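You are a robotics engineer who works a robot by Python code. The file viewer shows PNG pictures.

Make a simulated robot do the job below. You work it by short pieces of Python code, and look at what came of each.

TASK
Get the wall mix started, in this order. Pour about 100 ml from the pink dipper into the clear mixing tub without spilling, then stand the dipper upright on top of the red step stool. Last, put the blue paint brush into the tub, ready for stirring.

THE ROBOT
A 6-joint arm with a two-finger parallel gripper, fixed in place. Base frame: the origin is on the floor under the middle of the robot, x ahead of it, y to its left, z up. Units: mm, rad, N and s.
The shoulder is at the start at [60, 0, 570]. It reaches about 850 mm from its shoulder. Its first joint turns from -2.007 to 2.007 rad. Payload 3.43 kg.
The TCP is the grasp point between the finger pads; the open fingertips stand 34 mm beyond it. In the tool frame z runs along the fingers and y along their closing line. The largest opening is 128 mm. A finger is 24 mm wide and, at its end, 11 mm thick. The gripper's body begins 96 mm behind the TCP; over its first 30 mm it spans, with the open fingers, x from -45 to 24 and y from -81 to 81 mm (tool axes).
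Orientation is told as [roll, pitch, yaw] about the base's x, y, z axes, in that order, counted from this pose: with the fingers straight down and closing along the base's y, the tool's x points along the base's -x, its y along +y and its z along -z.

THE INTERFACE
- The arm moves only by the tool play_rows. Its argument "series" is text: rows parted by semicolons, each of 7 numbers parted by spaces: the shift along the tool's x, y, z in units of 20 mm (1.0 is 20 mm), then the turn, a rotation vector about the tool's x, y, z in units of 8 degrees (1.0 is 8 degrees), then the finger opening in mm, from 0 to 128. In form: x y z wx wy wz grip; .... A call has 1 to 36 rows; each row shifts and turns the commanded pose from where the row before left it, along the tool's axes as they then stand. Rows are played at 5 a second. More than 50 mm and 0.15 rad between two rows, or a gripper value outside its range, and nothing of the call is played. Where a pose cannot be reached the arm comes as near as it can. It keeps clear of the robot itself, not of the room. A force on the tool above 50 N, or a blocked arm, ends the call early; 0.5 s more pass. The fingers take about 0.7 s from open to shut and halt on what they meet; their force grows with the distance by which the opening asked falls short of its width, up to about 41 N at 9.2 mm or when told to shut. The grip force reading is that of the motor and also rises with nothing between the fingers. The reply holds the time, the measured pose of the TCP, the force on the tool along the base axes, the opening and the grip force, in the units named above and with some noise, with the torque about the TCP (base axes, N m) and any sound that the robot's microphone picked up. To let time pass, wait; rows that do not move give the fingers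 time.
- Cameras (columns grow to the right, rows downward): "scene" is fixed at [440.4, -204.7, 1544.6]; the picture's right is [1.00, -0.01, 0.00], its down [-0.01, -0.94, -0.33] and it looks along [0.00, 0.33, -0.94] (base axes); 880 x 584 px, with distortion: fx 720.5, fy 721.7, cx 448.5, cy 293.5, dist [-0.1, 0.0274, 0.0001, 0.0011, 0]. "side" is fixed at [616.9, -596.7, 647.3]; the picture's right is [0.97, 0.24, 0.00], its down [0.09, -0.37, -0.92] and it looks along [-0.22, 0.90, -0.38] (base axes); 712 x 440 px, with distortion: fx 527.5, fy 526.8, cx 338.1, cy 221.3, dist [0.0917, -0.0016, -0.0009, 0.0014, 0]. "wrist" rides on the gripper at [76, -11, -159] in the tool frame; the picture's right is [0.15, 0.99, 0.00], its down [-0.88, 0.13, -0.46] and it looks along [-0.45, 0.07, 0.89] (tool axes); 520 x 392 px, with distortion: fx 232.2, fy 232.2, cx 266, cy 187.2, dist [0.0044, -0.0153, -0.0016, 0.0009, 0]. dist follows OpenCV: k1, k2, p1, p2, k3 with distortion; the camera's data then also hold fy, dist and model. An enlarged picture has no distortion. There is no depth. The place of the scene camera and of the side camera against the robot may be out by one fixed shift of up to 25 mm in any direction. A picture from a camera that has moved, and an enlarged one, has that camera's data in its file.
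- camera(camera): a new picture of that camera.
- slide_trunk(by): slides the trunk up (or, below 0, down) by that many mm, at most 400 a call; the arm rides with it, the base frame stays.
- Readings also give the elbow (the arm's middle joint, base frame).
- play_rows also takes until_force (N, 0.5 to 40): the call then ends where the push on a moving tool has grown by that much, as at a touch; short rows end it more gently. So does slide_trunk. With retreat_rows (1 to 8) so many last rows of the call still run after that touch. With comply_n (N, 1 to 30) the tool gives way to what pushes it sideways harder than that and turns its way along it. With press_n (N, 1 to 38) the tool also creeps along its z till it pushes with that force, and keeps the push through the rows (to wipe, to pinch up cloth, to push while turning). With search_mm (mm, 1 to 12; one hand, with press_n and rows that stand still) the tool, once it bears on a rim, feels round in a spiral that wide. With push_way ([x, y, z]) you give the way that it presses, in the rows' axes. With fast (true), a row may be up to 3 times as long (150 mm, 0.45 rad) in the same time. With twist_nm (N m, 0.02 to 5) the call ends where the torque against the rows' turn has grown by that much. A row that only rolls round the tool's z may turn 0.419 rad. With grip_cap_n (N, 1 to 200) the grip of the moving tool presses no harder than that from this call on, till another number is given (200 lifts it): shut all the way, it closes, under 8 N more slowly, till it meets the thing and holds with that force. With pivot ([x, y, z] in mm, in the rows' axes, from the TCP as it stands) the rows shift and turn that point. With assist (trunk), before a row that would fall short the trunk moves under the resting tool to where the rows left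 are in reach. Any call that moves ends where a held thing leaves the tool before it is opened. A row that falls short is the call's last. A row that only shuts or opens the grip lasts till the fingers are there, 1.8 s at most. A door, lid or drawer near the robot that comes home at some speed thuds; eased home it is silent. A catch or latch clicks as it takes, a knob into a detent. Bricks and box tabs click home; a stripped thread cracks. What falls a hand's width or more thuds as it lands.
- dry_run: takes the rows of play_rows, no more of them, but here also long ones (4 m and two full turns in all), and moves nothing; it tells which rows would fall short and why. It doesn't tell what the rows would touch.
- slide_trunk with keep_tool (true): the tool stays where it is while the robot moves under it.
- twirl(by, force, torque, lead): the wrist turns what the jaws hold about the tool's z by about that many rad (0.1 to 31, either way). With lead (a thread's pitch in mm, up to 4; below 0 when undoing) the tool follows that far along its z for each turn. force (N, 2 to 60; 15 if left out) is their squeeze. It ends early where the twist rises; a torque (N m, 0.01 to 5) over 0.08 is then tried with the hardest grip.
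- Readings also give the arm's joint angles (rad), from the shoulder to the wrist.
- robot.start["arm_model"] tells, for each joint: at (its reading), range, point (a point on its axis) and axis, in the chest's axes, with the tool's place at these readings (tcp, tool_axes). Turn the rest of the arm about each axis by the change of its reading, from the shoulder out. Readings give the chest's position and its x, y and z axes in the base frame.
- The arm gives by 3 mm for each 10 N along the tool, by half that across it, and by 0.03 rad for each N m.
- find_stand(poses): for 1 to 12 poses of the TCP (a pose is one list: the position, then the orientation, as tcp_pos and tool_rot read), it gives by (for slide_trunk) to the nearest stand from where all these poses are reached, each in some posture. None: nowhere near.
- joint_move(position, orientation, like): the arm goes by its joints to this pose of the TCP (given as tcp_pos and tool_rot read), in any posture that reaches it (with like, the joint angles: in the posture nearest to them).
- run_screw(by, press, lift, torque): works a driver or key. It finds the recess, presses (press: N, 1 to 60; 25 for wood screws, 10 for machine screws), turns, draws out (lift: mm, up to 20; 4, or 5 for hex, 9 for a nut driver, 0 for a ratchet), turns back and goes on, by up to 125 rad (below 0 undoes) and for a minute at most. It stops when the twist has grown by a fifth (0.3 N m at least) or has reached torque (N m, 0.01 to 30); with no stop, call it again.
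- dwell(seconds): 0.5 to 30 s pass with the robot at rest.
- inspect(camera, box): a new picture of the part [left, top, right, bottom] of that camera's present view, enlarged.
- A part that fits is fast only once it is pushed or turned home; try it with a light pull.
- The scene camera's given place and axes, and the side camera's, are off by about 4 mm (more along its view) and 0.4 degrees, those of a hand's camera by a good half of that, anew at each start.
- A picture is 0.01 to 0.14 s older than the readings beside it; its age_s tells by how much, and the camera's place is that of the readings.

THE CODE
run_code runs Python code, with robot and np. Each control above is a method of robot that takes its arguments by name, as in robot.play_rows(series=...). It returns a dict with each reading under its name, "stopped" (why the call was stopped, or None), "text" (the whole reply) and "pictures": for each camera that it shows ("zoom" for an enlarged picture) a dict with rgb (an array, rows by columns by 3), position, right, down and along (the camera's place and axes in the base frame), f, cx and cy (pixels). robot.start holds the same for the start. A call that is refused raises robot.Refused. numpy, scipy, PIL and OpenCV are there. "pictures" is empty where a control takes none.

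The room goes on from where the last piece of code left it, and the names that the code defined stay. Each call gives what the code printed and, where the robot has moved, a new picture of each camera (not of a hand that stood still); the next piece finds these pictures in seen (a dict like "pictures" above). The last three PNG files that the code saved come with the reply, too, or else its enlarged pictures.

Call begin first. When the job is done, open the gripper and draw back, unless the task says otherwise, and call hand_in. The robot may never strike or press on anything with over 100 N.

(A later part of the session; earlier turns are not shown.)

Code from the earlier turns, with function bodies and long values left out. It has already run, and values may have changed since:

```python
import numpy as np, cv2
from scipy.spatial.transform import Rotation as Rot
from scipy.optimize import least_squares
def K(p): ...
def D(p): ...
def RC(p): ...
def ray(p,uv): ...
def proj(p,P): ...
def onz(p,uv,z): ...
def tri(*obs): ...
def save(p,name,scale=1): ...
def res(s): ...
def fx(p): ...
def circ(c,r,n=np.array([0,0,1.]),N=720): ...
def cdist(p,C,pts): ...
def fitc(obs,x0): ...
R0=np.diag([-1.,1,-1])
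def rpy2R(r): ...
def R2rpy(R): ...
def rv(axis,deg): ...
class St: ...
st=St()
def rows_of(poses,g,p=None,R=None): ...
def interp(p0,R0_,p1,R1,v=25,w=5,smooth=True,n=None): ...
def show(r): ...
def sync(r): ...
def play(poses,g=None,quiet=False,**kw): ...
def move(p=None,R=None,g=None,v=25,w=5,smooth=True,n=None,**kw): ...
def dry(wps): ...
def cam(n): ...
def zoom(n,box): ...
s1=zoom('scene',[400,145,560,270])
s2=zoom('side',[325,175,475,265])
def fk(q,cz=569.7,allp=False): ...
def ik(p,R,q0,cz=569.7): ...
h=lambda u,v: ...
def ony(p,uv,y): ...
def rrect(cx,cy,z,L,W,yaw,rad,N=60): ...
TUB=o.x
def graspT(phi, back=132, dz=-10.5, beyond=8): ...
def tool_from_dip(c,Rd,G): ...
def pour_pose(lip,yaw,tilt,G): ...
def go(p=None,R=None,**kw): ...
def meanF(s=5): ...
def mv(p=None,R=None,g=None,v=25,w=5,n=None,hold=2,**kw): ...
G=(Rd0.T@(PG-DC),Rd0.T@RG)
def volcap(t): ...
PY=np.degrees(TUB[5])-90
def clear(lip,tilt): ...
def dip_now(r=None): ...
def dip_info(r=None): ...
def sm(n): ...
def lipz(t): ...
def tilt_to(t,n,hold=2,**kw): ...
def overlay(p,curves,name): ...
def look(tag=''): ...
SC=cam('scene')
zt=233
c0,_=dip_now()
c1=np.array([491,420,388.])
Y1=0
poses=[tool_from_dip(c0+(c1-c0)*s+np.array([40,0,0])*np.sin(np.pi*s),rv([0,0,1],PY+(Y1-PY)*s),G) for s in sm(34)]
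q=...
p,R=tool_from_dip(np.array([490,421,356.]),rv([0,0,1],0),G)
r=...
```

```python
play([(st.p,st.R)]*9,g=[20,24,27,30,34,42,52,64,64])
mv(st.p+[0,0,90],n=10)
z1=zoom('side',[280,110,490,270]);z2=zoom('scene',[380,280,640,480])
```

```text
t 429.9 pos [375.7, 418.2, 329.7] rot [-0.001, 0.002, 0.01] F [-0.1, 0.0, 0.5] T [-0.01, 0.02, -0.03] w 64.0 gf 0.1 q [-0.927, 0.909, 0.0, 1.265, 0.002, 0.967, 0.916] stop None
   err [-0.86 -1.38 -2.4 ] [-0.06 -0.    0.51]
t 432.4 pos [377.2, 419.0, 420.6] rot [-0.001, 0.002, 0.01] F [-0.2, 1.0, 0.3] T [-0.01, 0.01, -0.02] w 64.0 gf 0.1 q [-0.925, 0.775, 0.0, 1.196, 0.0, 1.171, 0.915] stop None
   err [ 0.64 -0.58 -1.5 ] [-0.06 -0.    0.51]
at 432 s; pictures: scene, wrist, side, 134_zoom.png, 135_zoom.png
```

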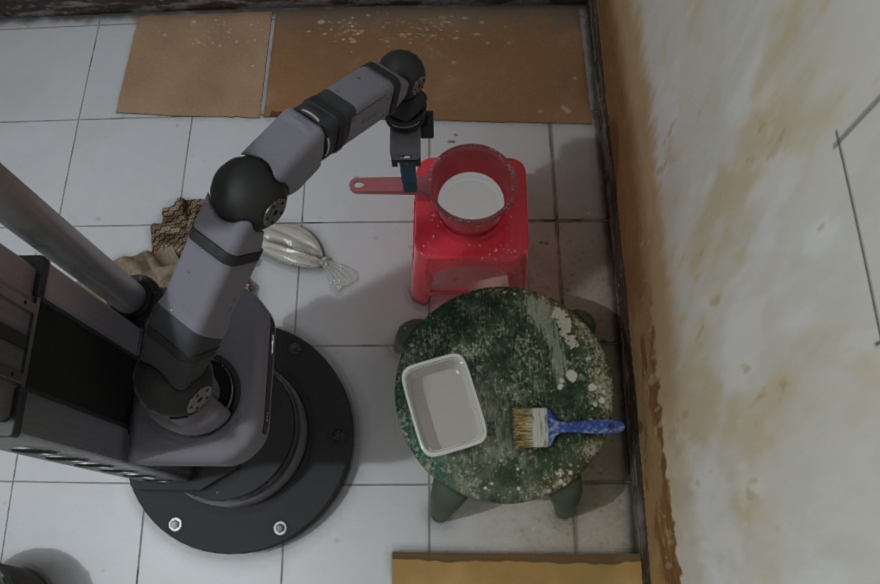

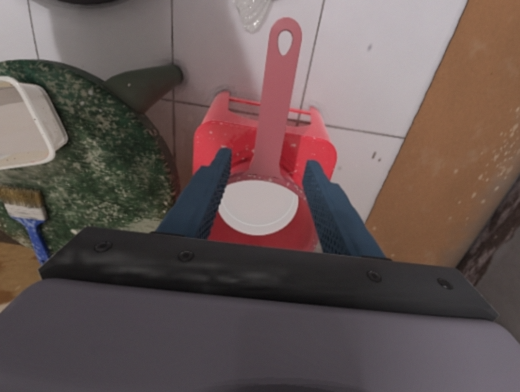

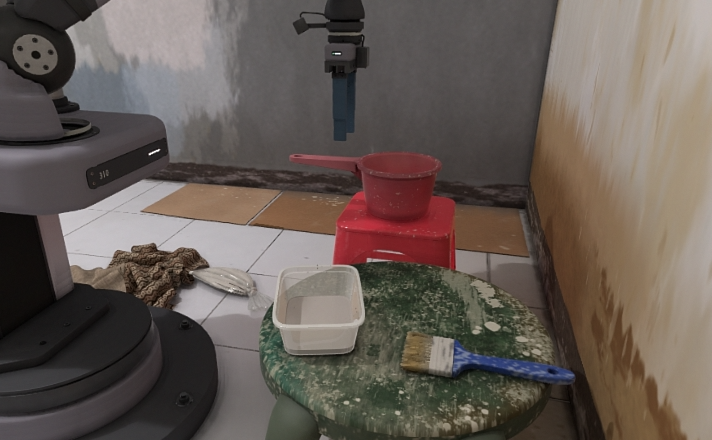

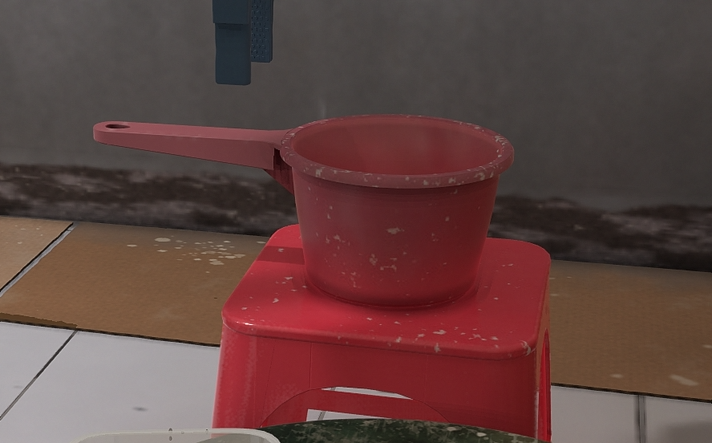

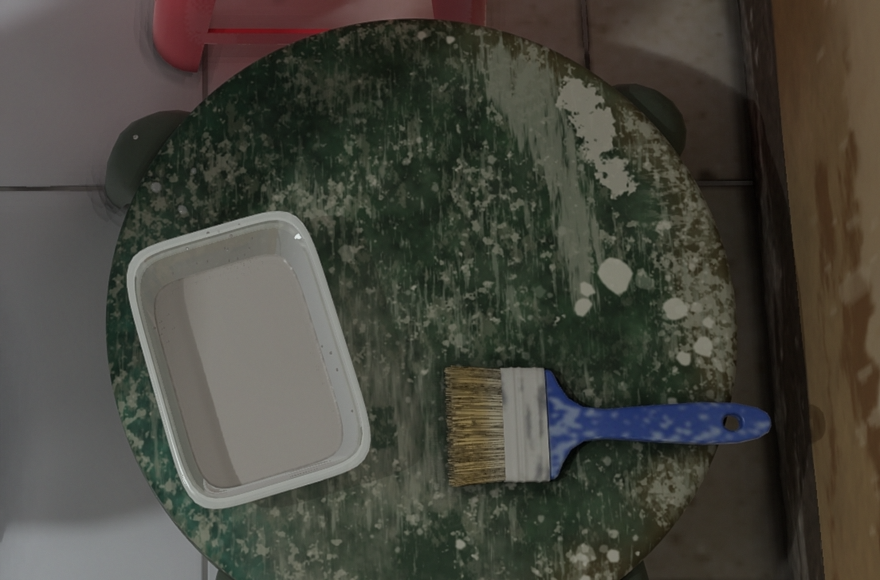

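```python
mv([470,150,420],R0,g=64)
mv([500,20,340],R0,g=64)
W10=cam('wrist');T10=zoom('wrist',[140,0,400,196]);save(T10,'t10.png',2)
RB=rv([0,1,0],-18)@R0
mv([655,-14,300],RB)
W11=cam('wrist');T11=zoom('wrist',[160,60,380,226]);save(T11,'t11.png',2)
bz=zoom('side',[390,315,590,400]);save(bz,'bz.png',1.5)
```

```text
t 436.6 pos [471.0, 151.4, 419.7] rot [0.0, -0.008, 0.011] F [-0.2, 0.5, -0.6] T [0.02, -0.01, -0.03] w 64.0 gf 0.1 q [-0.354, 0.478, 0.0, 1.707, -0.002, 0.949, 0.344] stop None
   err [ 1.   1.4 -0.3] [ 0.   -0.46  0.63]
t 439.1 pos [502.2, 22.0, 340.5] rot [0.0, -0.008, 0.011] F [0.9, 0.9, -0.1] T [0.03, 0.0, -0.03] w 64.0 gf 0.0 q [-0.049, 0.646, 0.0, 1.733, 0.0, 0.756, 0.038] stop None
   err [2.2 2.  0.5] [ 0.   -0.46  0.63]
t 441.8 pos [657.6, -11.0, 300.4] rot [-0.001, -0.317, 0.005] F [-0.5, 0.5, -0.6] T [-0.01, 0.02, 0.0] w 64.0 gf 0.1 q [0.021, 0.976, 0.0, 1.3, 0.012, 0.55, -0.037] stop None
   err [2.6 3.  0.4] [-0.05 -0.16  0.27]
at 442 s; pictures: scene, wrist, side, t10.png, t11.png, bz.png
```

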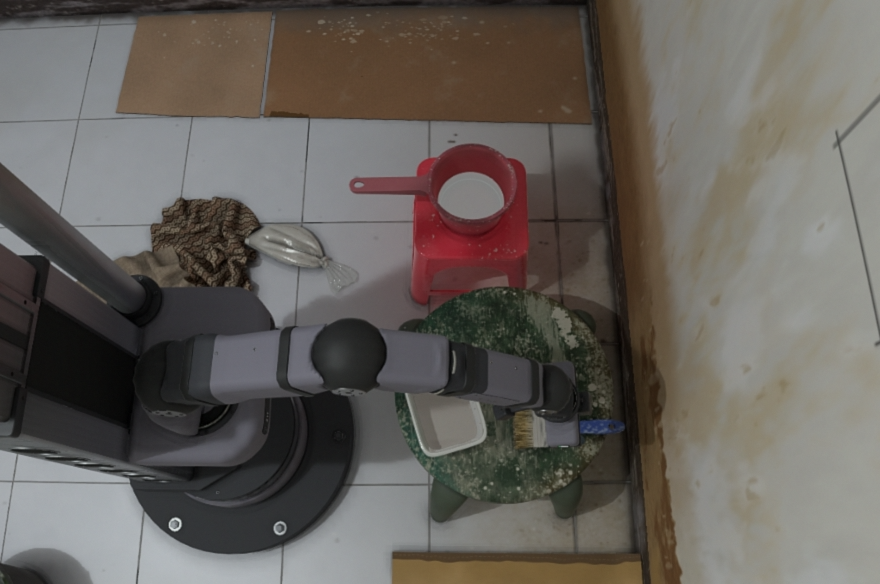

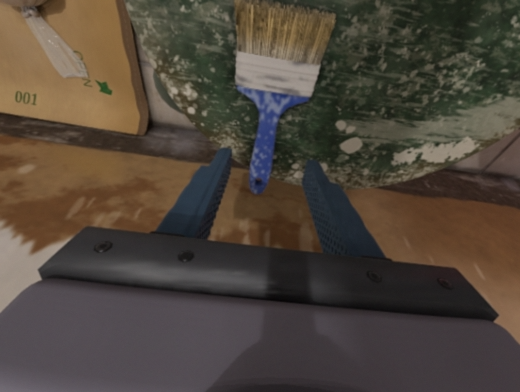

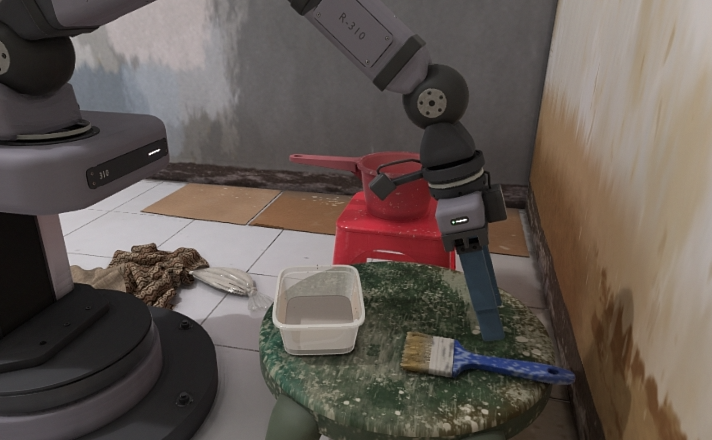

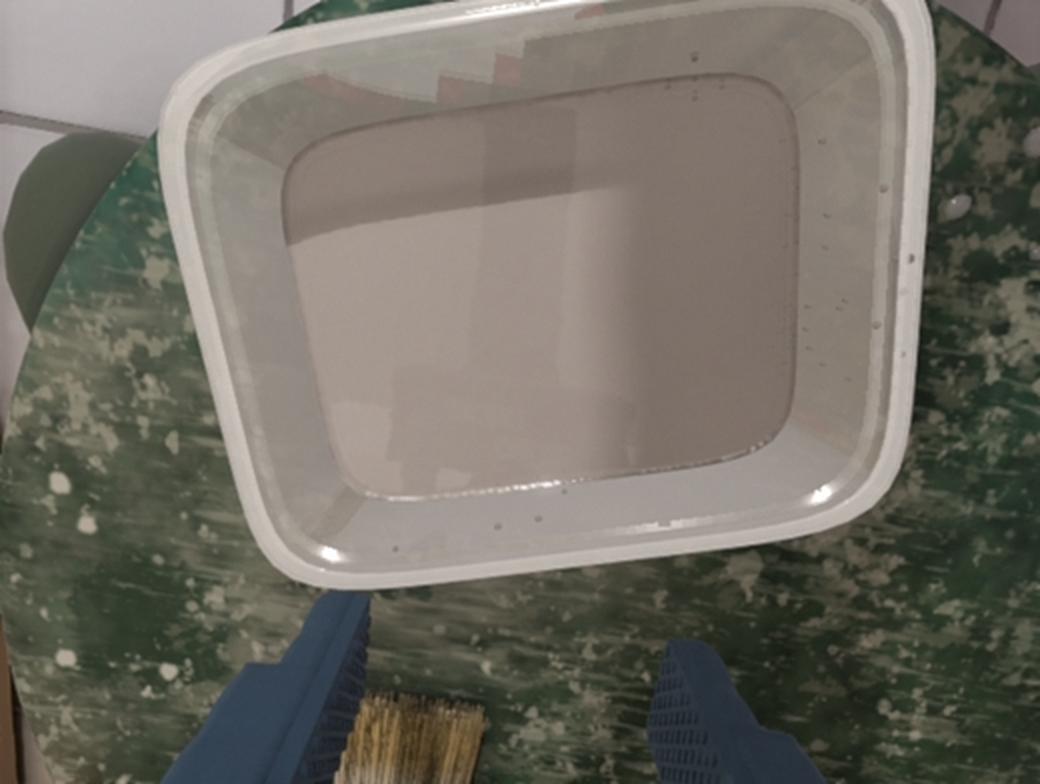

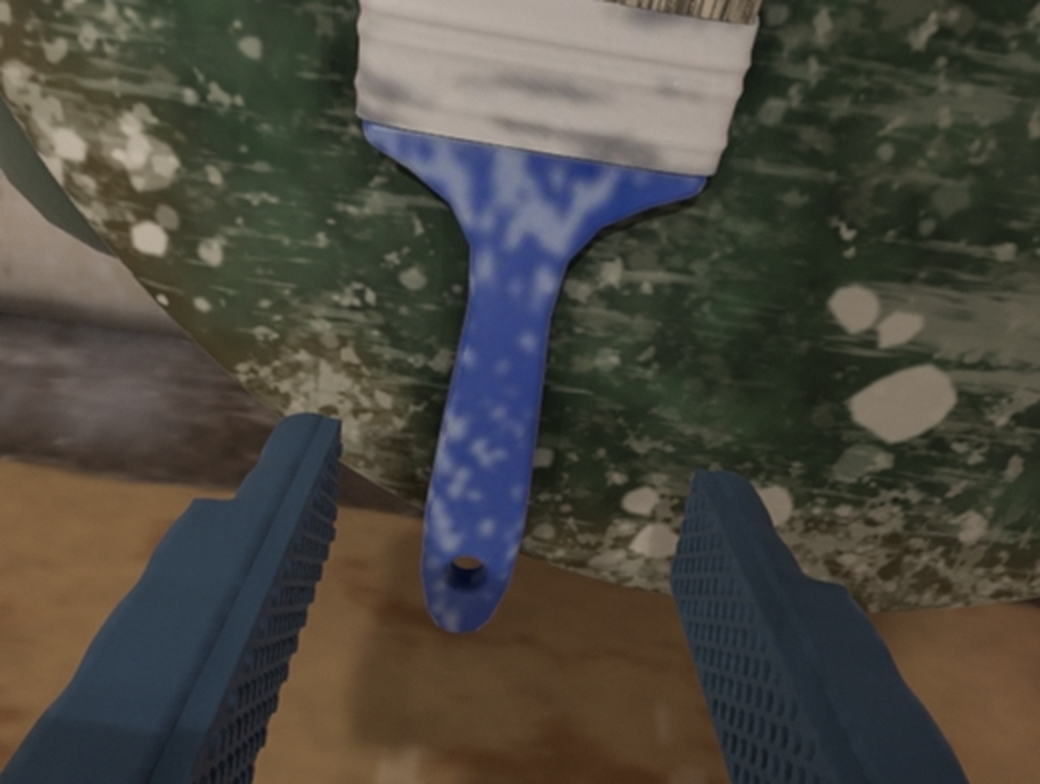

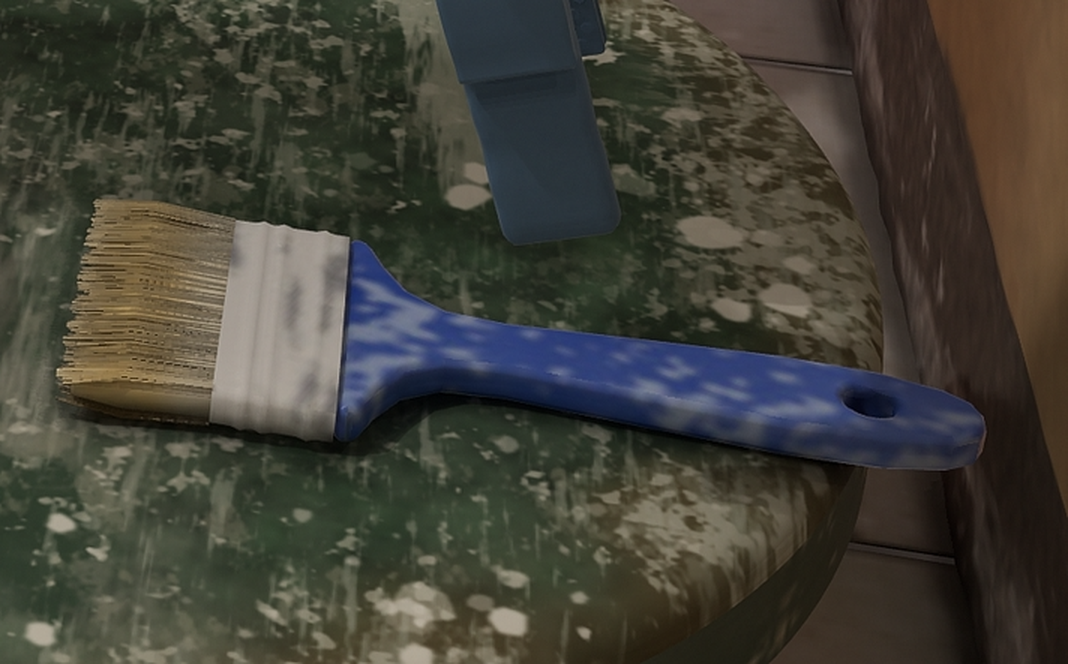

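```python
h15=lambda u,v:((u+.5)/1.5-.5,(v+.5)/1.5-.5)
print('hole',tri((T11,h(466,575)),(bz,h15(868,401)),(z2,(732,422))))
print('ferr near',tri((T11,h(362,122)),(bz,h15(338,408)),(z2,(550,480))))
print('ferr far',tri((T11,h(708,176)),(bz,h15(349,238)),(z2,(545,369))))
print('spot',tri((T11,h(903,403)),(bz,h15(468,197)),(z2,(615,276))))
print('spot',tri((T11,h(149,238)),(bz,h15(508,622)),(z2,(613,556))))
for l,r_ in [((470,250),(568,262)),((462,340),(547,350)),((440,430),(537,440)),((425,520),(523,530))]:
    a_,b_=onz(T11,h(*l),205),onz(T11,h(*r_),205);print((a_+b_)/2,np.linalg.norm(a_-b_))
for u in [(450,366),(450,393),(600,385),(600,413),(750,415),(750,446)]: print(ony(bz,h15(*u),-24))
print('tips',onz(W11,(236,3),210),onz(W11,(335,16),210),onz(z2,(447,425),206))
lo=[(T10,[h(*u) for u in [(283,200),(315,380),(420,499),(650,472),(797,380),(799,150),(720,73),(450,106),(305,146),(345,483),(778,442),(780,86)]]),
    (z2,[(156,300),(180,410),(230,265),(270,256),(310,320),(335,410),(300,466),(230,487)])]
o=least_squares(lambda x:np.concatenate([cdist(p,rrect(*x),pp) for p,pp in lo]),[432,20,205,140,95,.27,15],bounds=([0,-99,0,0,0,-1,5],[999,99,999,300,300,1,30]));print(o.x,o.fun)
ro=[(T10,[h(*u) for u in [(160,140),(215,420),(340,589),(700,552),(908,450),(934,100),(280,29),(180,75),(272,560),(880,503)]]),
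    (z2,[(130,300),(160,410),(200,227),(265,212),(330,290),(362,395),(310,488),(230,507)])]
o2=least_squares(lambda x:np.concatenate([cdist(p,rrect(*x),pp) for p,pp in ro]),TUB,bounds=([0,-99,0,0,0,-1,5],[999,99,999,300,300,1,30]));print(o2.x,o2.fun)
```

```text
hole (array([742.47, -14.4 , 209.87]), array([2.76, 1.87, 2.06]))
ferr near (array([624.25, -49.4 , 210.69]), array([1.93, 0.54, 1.64]))
ferr far (array([624.29,  20.69, 209.44]), array([1.74, 0.91, 0.99]))
spot (array([668.33,  82.35, 195.31]), array([10.4 , 16.44,  6.37]))
spot (array([662.87, -96.43, 198.96]), array([1.99, 1.13, 1.83]))
[652.15 -13.7  205.  ] 21.722051303165973
[674.94 -13.59 205.  ] 20.083472067528177
[701.36 -13.78 205.  ] 24.534820104956957
[731.84 -13.6  205.  ] 26.714510582140928
[649.   -24.   207.39]
[649.71 -24.   199.78]
[682.83 -24.   208.2 ]
[683.7 -24.  200.4]
[716.29 -24.   205.98]
[717.4  -24.   197.41]
tips [565.34 -52.67 210.  ] [561.95  22.57 210.  ] [559.41 -14.03 206.  ]
[432.55  23.25 212.03 137.87  96.34   0.26  17.91] [-1.29 -0.59  1.98  1.05  2.91  0.06  0.41  1.44 -3.24  1.17  3.54  1.63 -1.69  1.25 -2.92 -4.32 -2.28 -3.35  1.09  2.27]
[433.39  23.63 251.98 174.58 123.43   0.26  24.83] [-1.64  1.12  1.06  1.04  2.7  -0.67  0.06 -1.08 -0.68  2.43  1.69  0.38 -0.95 -3.37 -2.67 -1.53  2.9  -0.53]
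at 442 s; pictures: none, as the robot has not moved
```

```python
f,r=meanF(1);sync(r)
RB=rv([0,1,0],-8)@R0
dry([([665,-14,260],RB),([669,-14,232],RB)])
mv([666,-14,262],RB,g=46,n=8)
mv([668.5,-14,240],RB,n=6)
W12=cam('wrist');T12=zoom('wrist',[180,70,360,206]);save(T12,'t11.png',1.5)
bz=zoom('side',[390,315,590,400]);save(bz,'bz.png',1.5)
```

```text
every row is in reach
t 444.9 pos [666.3, -15.2, 263.2] rot [0.001, -0.141, 0.005] F [-0.2, 0.4, 0.9] T [0.0, -0.03, 0.0] w 45.9 gf 0.1 q [0.026, 1.232, 0.0, 0.873, 0.007, 0.894, -0.037] stop None
   err [ 0.3 -1.2  1.2] [ 0.06 -0.08  0.29]
t 446.6 pos [667.7, -14.2, 240.6] rot [0.001, -0.143, 0.005] F [-0.3, 0.0, 0.3] T [0.04, -0.01, 0.03] w 45.9 gf 0.1 q [0.026, 1.3, 0.0, 0.817, 0.007, 0.881, -0.035] stop None
   err [-0.8 -0.2  0.6] [ 0.06 -0.19  0.29]
at 447 s; pictures: scene, wrist, side, t11.png, bz.png
```

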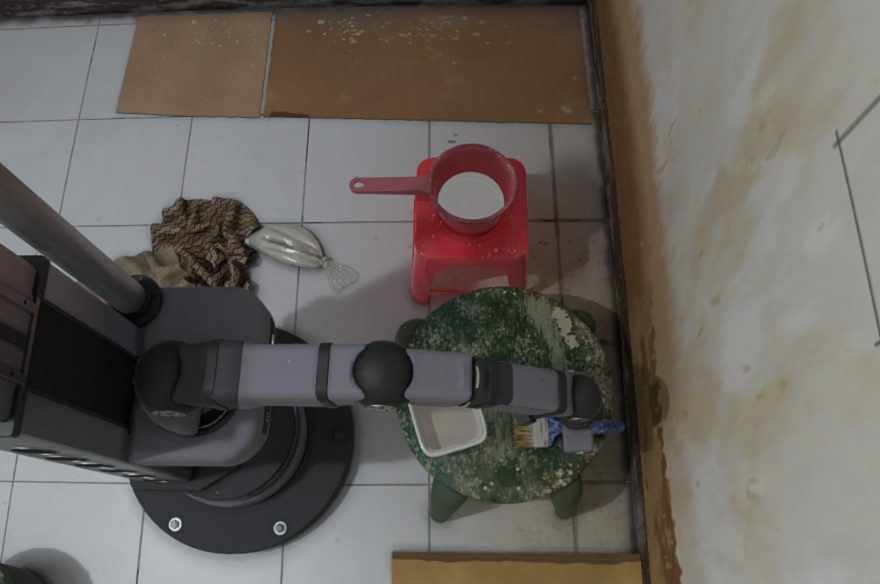

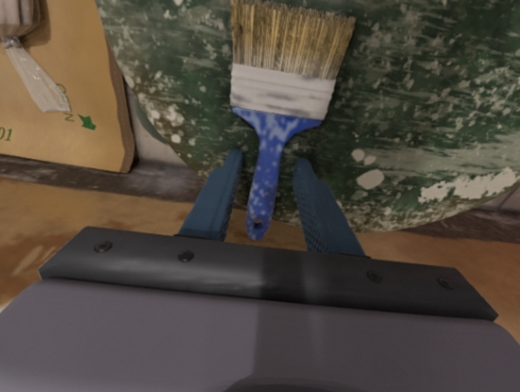

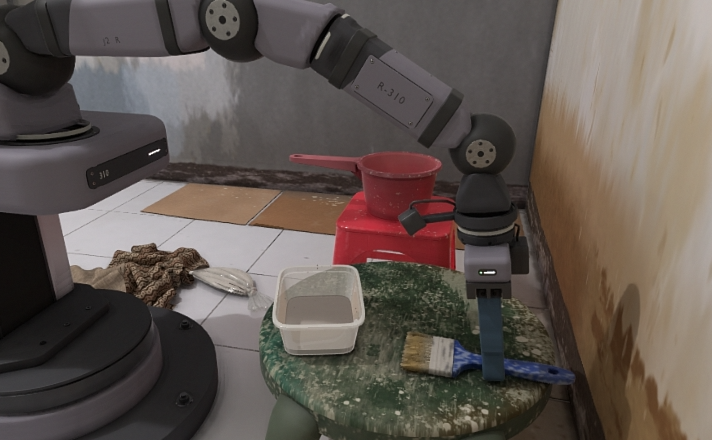

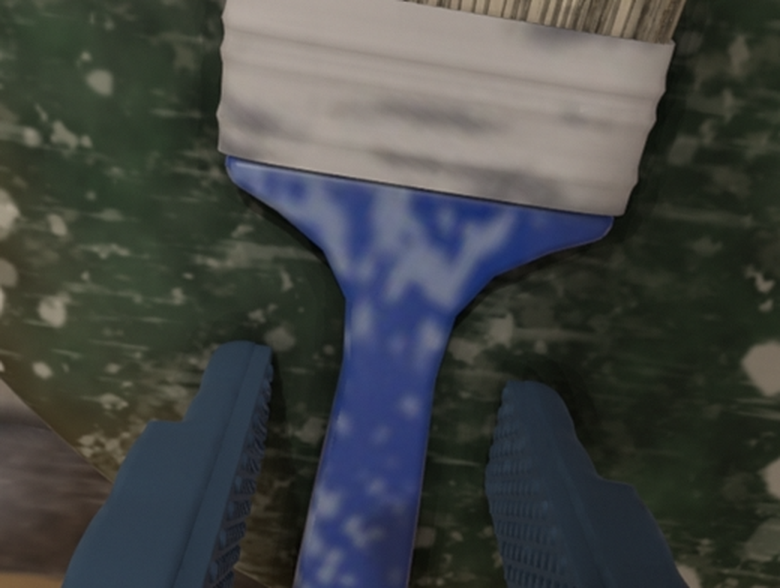

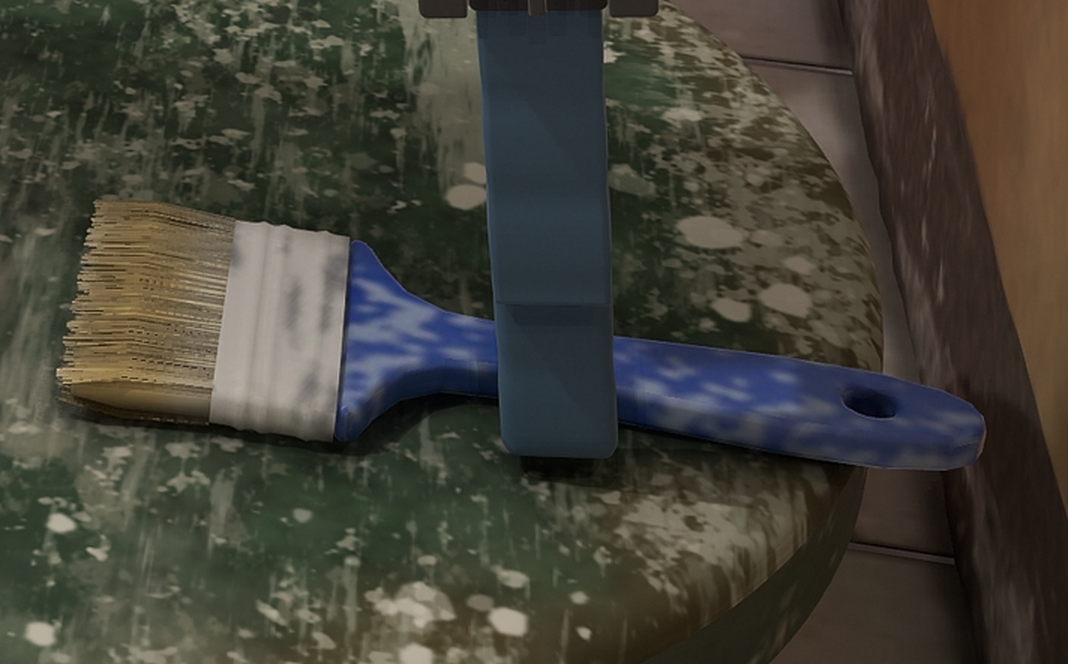

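```python
r=move(st.p+[0,0.5,-13],smooth=False,n=13,until_force=3)
f,r=meanF(1);print(f);show(r)
```

```text
clock: 448.8
tcp_pos: [668.9, -14.1, 235.1]
tool_rot: [0.001, -0.143, 0.005]
contact_force: [0.3, 0.1, -0.3]
ft_torque: [-0.01, -0.02, -0.01]
gripper_width: 45.9
grasp_force: 0.1
joint angles: [0.026, 1.318, 0.0, 0.799, 0.005, 0.883, -0.035]
elbow: [355.1, -6.5, 612.4]
joints allow a turn about the tool's z of: [2.967, -2.967]
trunk travel left (down, up): [-250.0, 740.0]
chest position: [-0.4, 0.1, 571.7]
chest axes: [[1.0, 0.0, 0.0001], [0.0, 1.0, 0.0], [-0.0001, 0.0, 1.0]]
stopped in row 8: the force on the tool changed by as much as was asked; the commanded pose now lies on the row's line, as far along as the tool got
[0.06 0.05 0.32]
t 449.8 pos [669.0, -14.1, 235.1] rot [0.001, -0.143, 0.005] F [-0.2, 0.3, 0.0] T [0.0, 0.02, 0.0] w 45.9 gf 0.0 q [0.026, 1.318, 0.0, 0.799, 0.005, 0.881, -0.035] stop None
at 450 s; pictures: scene, wrist, side
```

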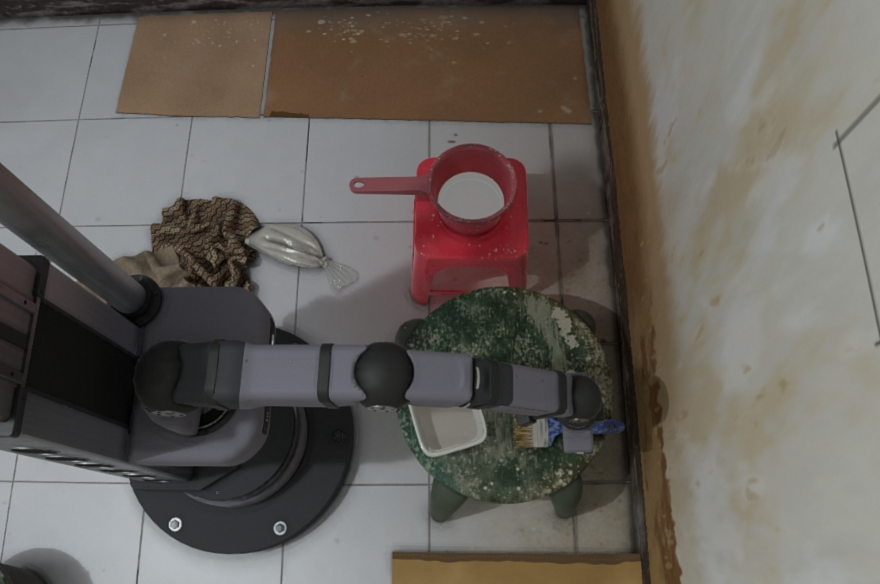

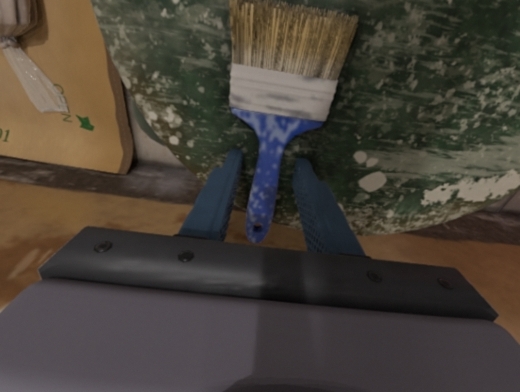

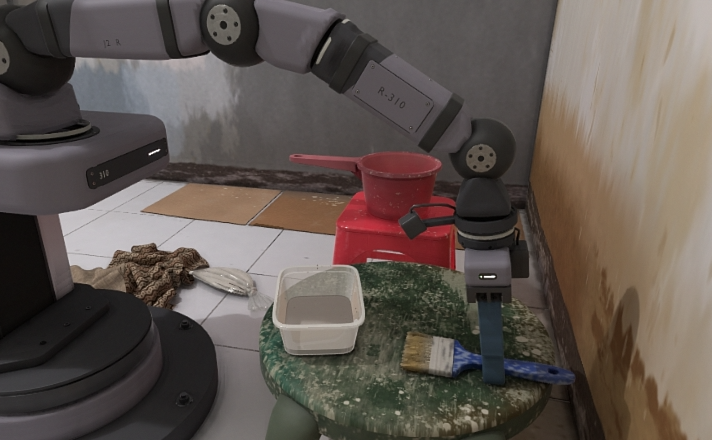

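```python
mv(st.p+[0,0,0.6],n=1,hold=1)
play([(st.p,st.R)]*9,g=[38,32,27,23,19,15,14,14,14])
f,r=meanF(1);print(f);show(r)
PB=np.array(r['tcp_pos']);RBm=rpy2R(r['tool_rot'])
mv(st.p+[-4,0,30],n=7)
f,r=meanF(10);print(f);show(r)
W13=cam('wrist')
bz=zoom('side',[390,290,590,400]);save(bz,'bz.png',1.5)
```

```text
t 450.2 pos [669.0, -14.1, 235.1] rot [0.001, -0.143, 0.005] F [-0.1, 0.5, 0.5] T [-0.01, -0.02, 0.01] w 45.9 gf 0.1 q [0.026, 1.316, 0.0, 0.799, 0.005, 0.881, -0.035] stop None
   err [ 0.1  0.  -0.6] [0. 0. 0.]
t 452.6 pos [669.0, -14.1, 235.1] rot [0.001, -0.143, 0.005] F [0.2, 0.2, 0.0] T [-0.04, -0.01, -0.02] w 20.3 gf 24.3 q [0.026, 1.318, 0.0, 0.799, 0.005, 0.883, -0.035] stop None
   err [ 0.1  0.  -0.6] [0. 0. 0.]
[-0.04 -0.24 -0.26]
t 453.6 pos [669.0, -14.1, 235.1] rot [0.001, -0.143, 0.005] F [-0.4, -0.2, 0.8] T [-0.02, -0.01, -0.01] w 20.3 gf 24.3 q [0.026, 1.318, 0.0, 0.799, 0.005, 0.883, -0.035] stop None
t 455.5 pos [665.7, -14.9, 265.4] rot [0.001, -0.143, 0.005] F [-0.4, -0.3, -0.6] T [0.0, -0.01, -0.04] w 20.3 gf 24.4 q [0.026, 1.222, 0.0, 0.89, 0.005, 0.888, -0.035] stop None
   err [ 0.8 -0.8 -0.3] [0. 0. 0.]
[ 0.12  0.   -0.61]
t 465.5 pos [665.7, -14.9, 265.2] rot [0.001, -0.143, 0.005] F [0.0, -0.9, -0.2] T [0.0, -0.02, 0.02] w 20.3 gf 24.1 q [0.026, 1.222, 0.0, 0.888, 0.005, 0.887, -0.035] stop None
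at 466 s; pictures: scene, wrist, side, bz.png
```

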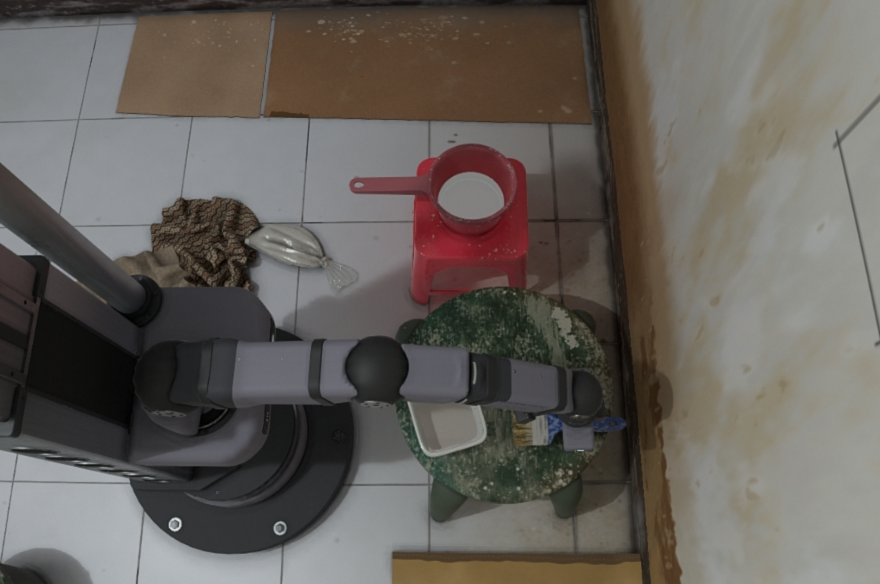

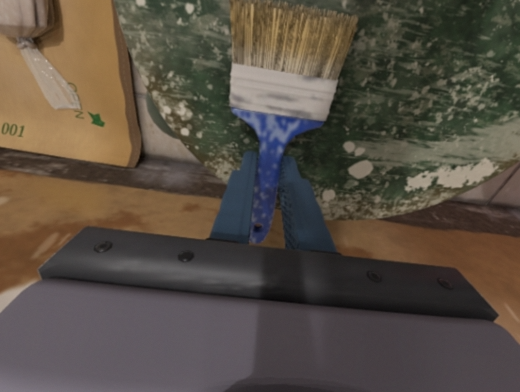

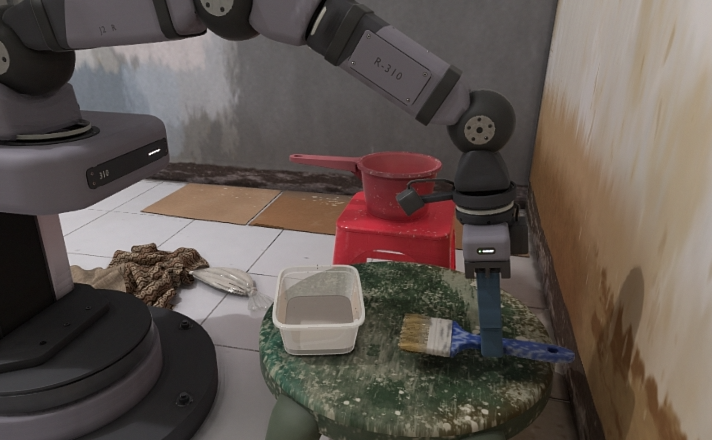

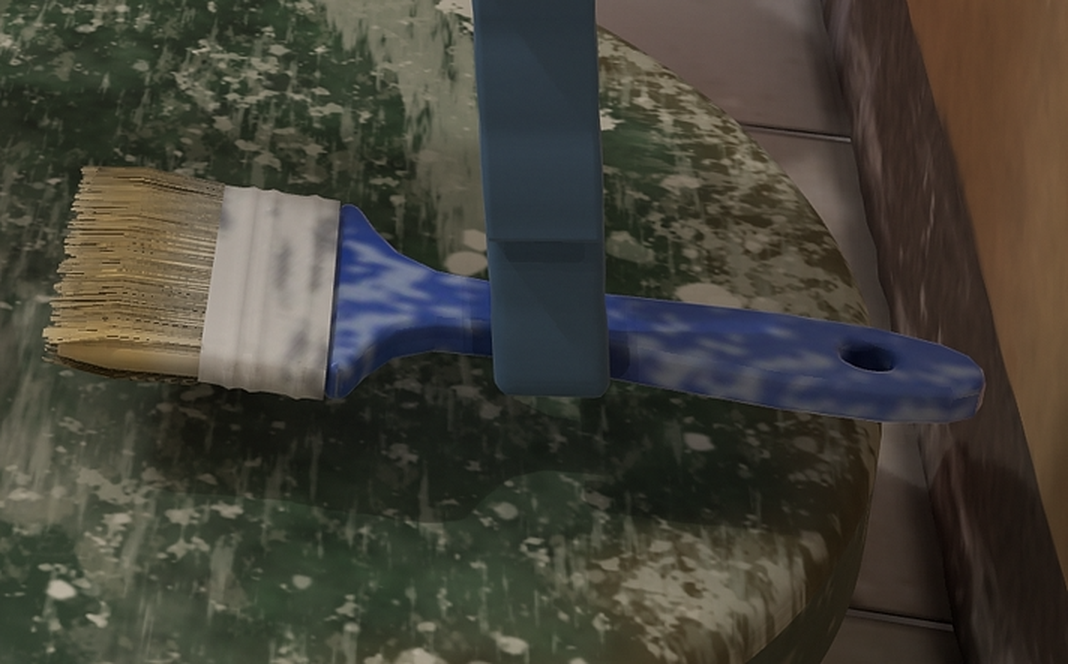

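```python
BO=np.array([560,-14,200.]);GB=(PB-BO,RBm)
TC=np.array([433,23,0.]);TY=15.1;U=np.array([np.sin(np.radians(TY)),-np.cos(np.radians(TY)),0]);BY=TY-90
def bpose(s,z,ang,yaw=BY):
    Rb=rv([0,0,1],yaw)@rv([0,1,0],-ang);return tool_from_dip(TC+s*U+[0,0,z],Rb,GB)
pa=(st.p+[-30,0,70],st.R)
pb=bpose(-55,290,24)
pc=bpose(-61,203,24)
q=np.array(st.last['joint angles'])
for p,R in [pa]+interp(*pa,*pb,n=5)+[pc]:
    q,e=ik(p,R,q);print(p,q,round(e,1))
dry([pa,pb,pc])
mv(*pa,n=8)
mv(*pb,n=28)
def b_info():
    r=st.last;R=rpy2R(r['tool_rot']);Rb=R@GB[1].T;o=np.array(r['tcp_pos'])-Rb@GB[0]
    V=np.cross([0,0,1.],U);d=o-TC
    print('   tip s,lat,z',np.array([d@U,d@V,o[2]]),'ypr',np.degrees(Rot.from_matrix(Rb).as_euler('ZYX')),'underside at rim',o[2]+(82-d@U)*Rb[2,0]/np.hypot(*Rb[:2,0]));return o,Rb
b_info()
z1=zoom('side',[240,170,420,370]);save(z1,'a.png')
W14=cam('wrist');save(W14,'w.png',2)
```

```text
[634.9 -14.1 335.7] [ 0.03  0.96  0.    1.17  0.01  0.88 -0.04] 0.0
[616.36 -13.35 338.63] [ 0.    0.86  0.    1.34 -0.06  0.76  0.15] 0.0
[567.84 -11.4  346.31] [-0.07  0.68  0.    1.68 -0.35  0.59  0.78] 0.0
[507.86  -8.98 355.79] [-0.2   0.56  0.    1.93 -0.72  0.62  1.63] 0.0
[459.33  -7.03 363.47] [-0.3   0.51  0.    2.04 -0.82  0.75  2.14] 0.0
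[440.8   -6.28 366.4 ] [-0.34  0.5   0.    2.07 -0.82  0.81  2.29] 0.0
[439.23  -0.49 279.4 ] [-0.36  0.75  0.    2.03 -1.    0.68  2.55] 0.0
every row is in reach
t 467.6 pos [634.8, -14.0, 336.6] rot [-0.001, -0.137, 0.006] F [-0.7, 0.4, -0.5] T [0.01, -0.05, 0.01] w 20.3 gf 24.2 q [0.028, 0.962, 0.0, 1.152, 0.005, 0.89, -0.037] stop None
   err [-0.1  0.1  0.9] [-0.12  0.34  0.04]
t 473.7 pos [441.4, -5.5, 365.9] rot [-0.011, -0.564, -1.296] F [-0.7, 0.6, -0.6] T [-0.03, -0.01, -0.02] w 20.3 gf 24.7 q [-0.342, 0.503, 0.0, 2.063, -0.819, 0.817, 2.286] stop None
   err [ 0.6   0.78 -0.5 ] [-0.24  0.42  0.02]
   tip s,lat,z [-55.43   0.14 289.31] ypr [-74.68 -24.12  -0.51] underside at rim 350.86107306828677
at 474 s; pictures: scene, wrist, side, a.png, w.png
```

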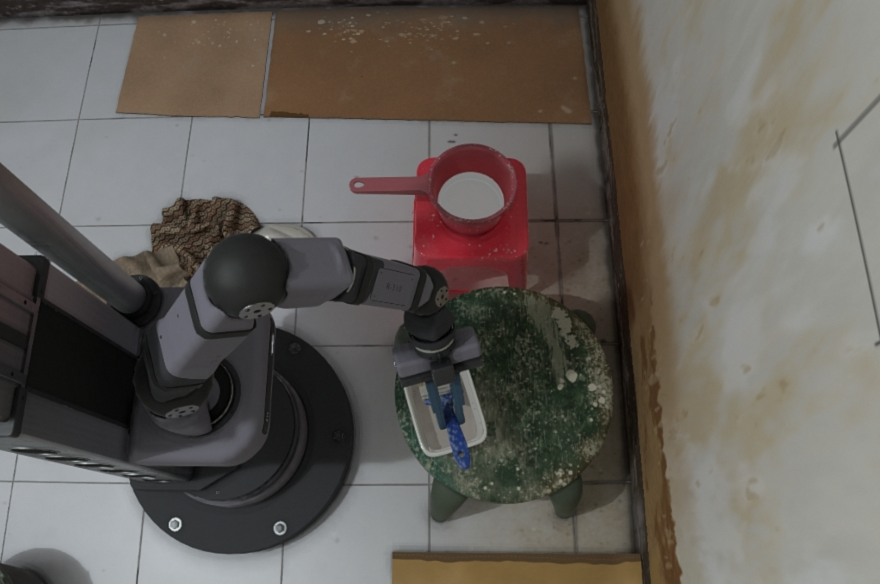

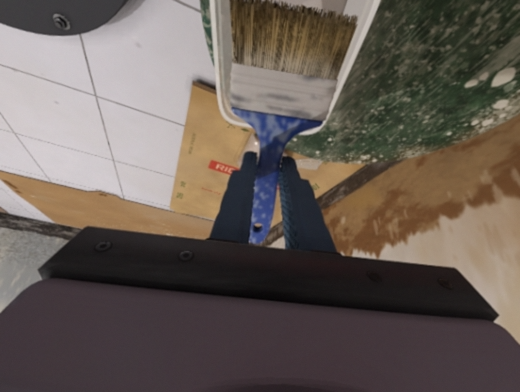

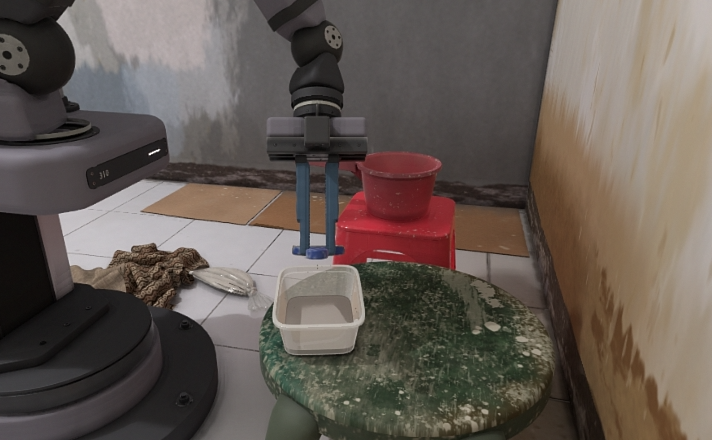

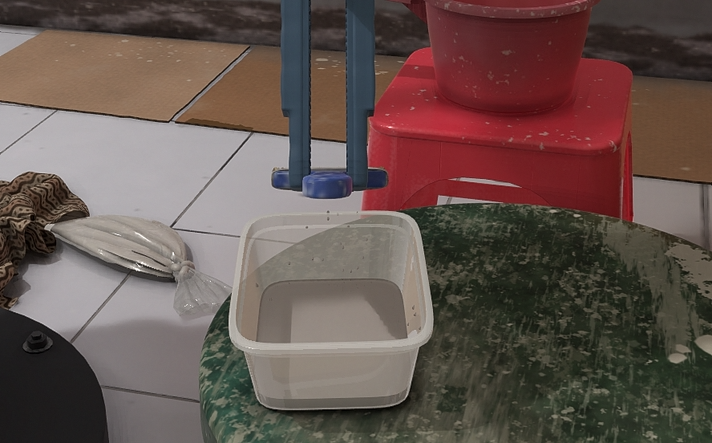

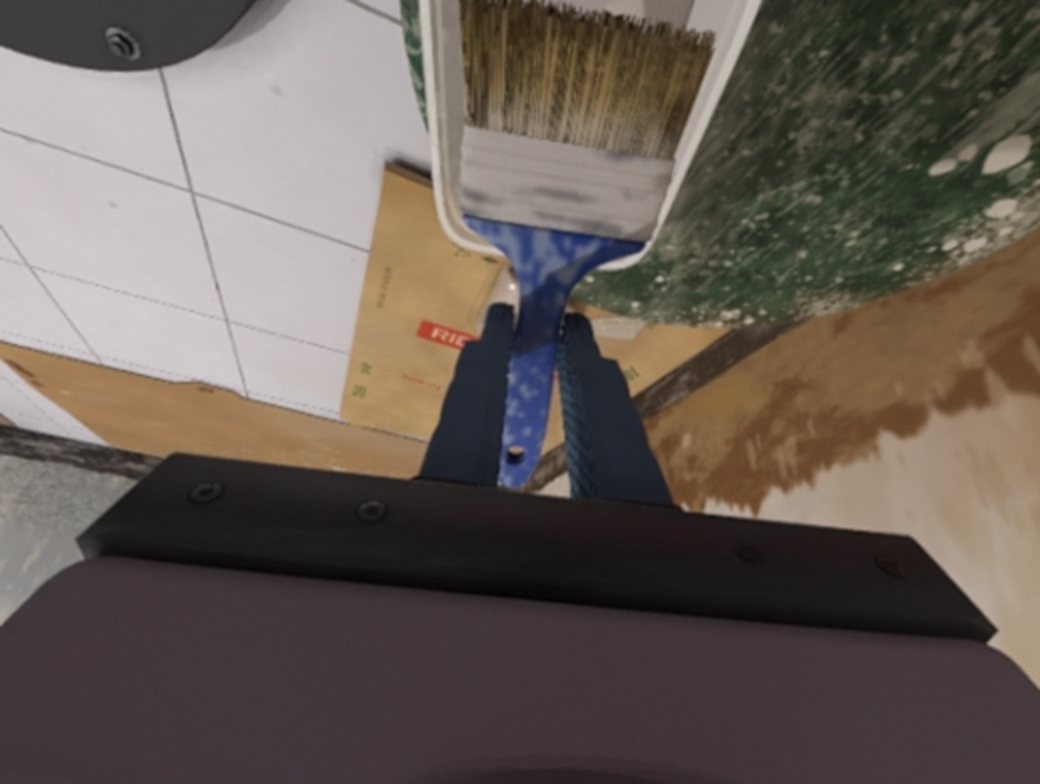

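```python
mv(*bpose(-58,213,24),n=16,until_force=3)
b_info()
f,r=meanF(2);print(f)
z1=zoom('side',[260,250,380,365]);save(z1,'a.png')
W14=cam('wrist');save(W14,'w.png',2)
z2=zoom('scene',[385,340,515,480]);save(z2,'b.png')
```

```text
t 478.0 pos [439.7, -4.1, 290.6] rot [-0.011, -0.564, -1.296] F [-0.1, -0.3, -0.1] T [-0.01, -0.02, 0.03] w 20.3 gf 24.9 q [-0.349, 0.719, 0.0, 2.04, -0.974, 0.698, 2.508] stop None
   err [-0.32 -0.72  1.2 ] [-0.24  0.42  0.02]
   tip s,lat,z [-57.22  -1.13 214.01] ypr [-74.68 -24.12  -0.51] underside at rim 276.3647376039487
[-0.1   0.05 -0.39]
at 480 s; pictures: scene, wrist, side, a.png, w.png, b.png
```

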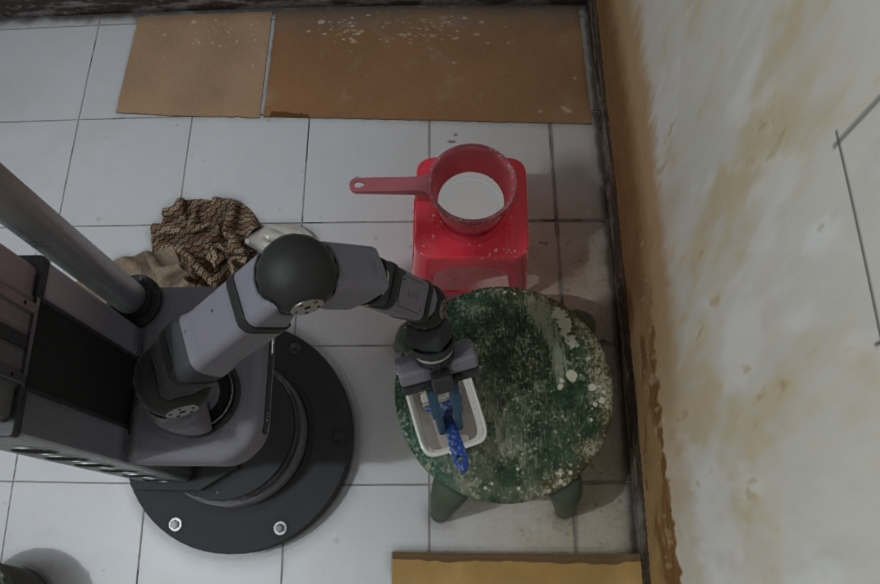

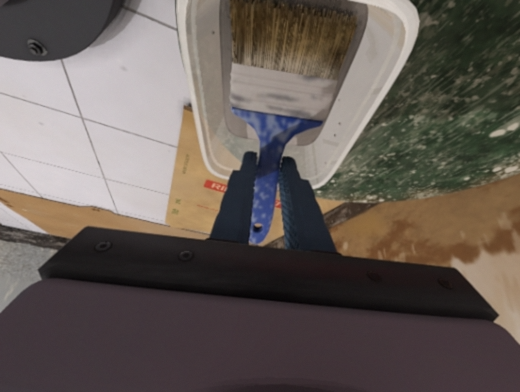

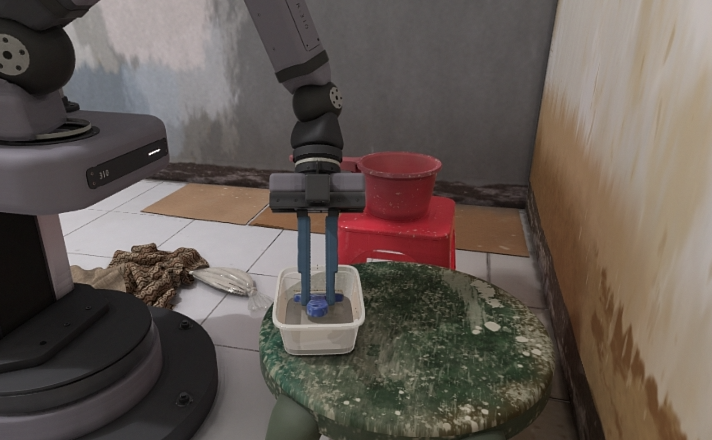

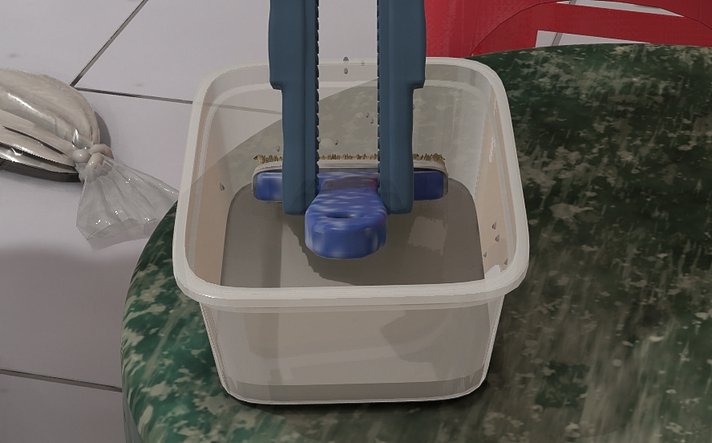

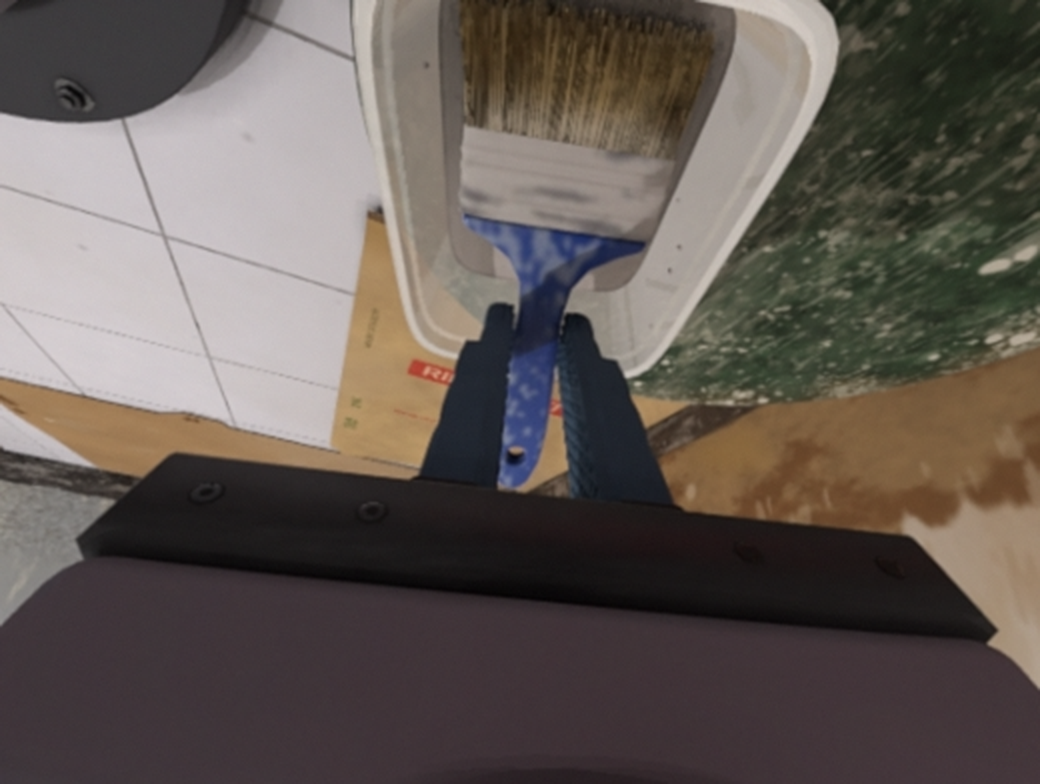

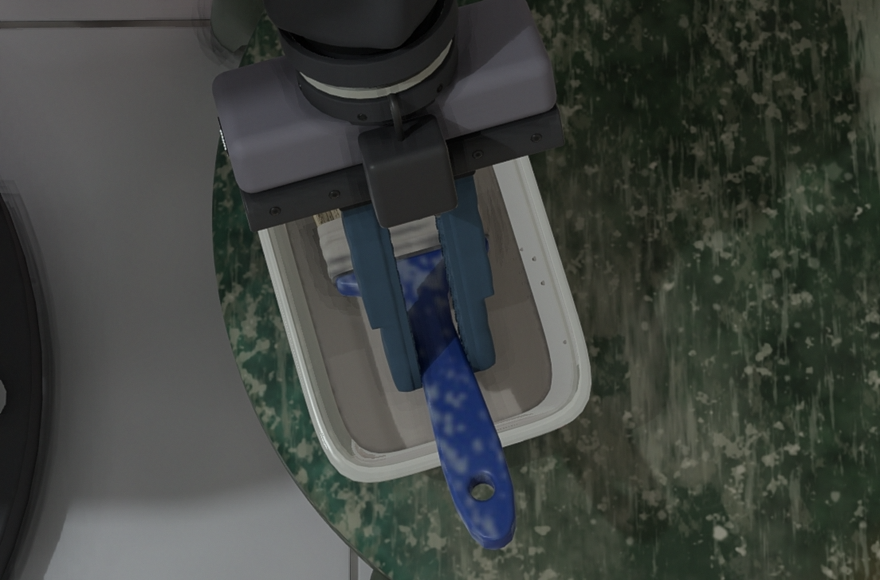

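```python
mv(*bpose(-58,206,23),n=6);b_info()
for i in range(10):
    mv(st.p+[0,0,-1.3],n=1,hold=1,quiet=True)
    f,r=meanF(2);print(f,r['ft_torque']);b_info()
    if f[2]>-0.05:break
z1=zoom('side',[260,250,380,365]);save(z1,'a.png')
W14=cam('wrist');save(W14,'w.png',2)
```

```text
t 481.7 pos [440.8, -6.3, 282.7] rot [-0.003, -0.546, -1.298] F [0.4, -0.4, -0.1] T [-0.03, 0.0, 0.01] w 20.3 gf 24.5 q [-0.333, 0.735, 0.0, 2.039, -0.99, 0.67, 2.519] stop None
   err [ 0.44 -1.64  1.8 ] [-0.11  0.06  0.15]
   tip s,lat,z [-56.18  -0.33 207.66] ypr [-74.72 -23.09  -0.09] underside at rim 266.5764140254538
[ 0.06  0.02 -0.56] [-0.02, 0.0, 0.01]
   tip s,lat,z [-56.62  -0.42 207.96] ypr [-74.72 -23.09  -0.09] underside at rim 267.06327933944976
[-0.13 -0.09 -0.45] [-0.06, 0.02, 0.01]
   tip s,lat,z [-56.81   1.18 205.06] ypr [-74.72 -23.09  -0.09] underside at rim 264.24365791591265
[ 0.1   0.04 -0.61] [-0.03, 0.0, 0.04]
   tip s,lat,z [-57.25  -0.46 203.96] ypr [-74.72 -23.09  -0.09] underside at rim 263.3324706774142
[-0.13 -0.47 -0.25] [-0.03, 0.03, 0.01]
   tip s,lat,z [-58.62   0.18 202.86] ypr [-74.73 -23.09  -0.2 ] underside at rim 262.8170269699976
[ 0.53 -0.32  0.15] [0.07, -0.01, -0.02]
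   tip s,lat,z [-58.87  -0.08 199.44] ypr [-74.77 -22.98  -0.09] underside at rim 259.1654849363506
at 495 s; pictures: scene, wrist, side, a.png, w.png
```

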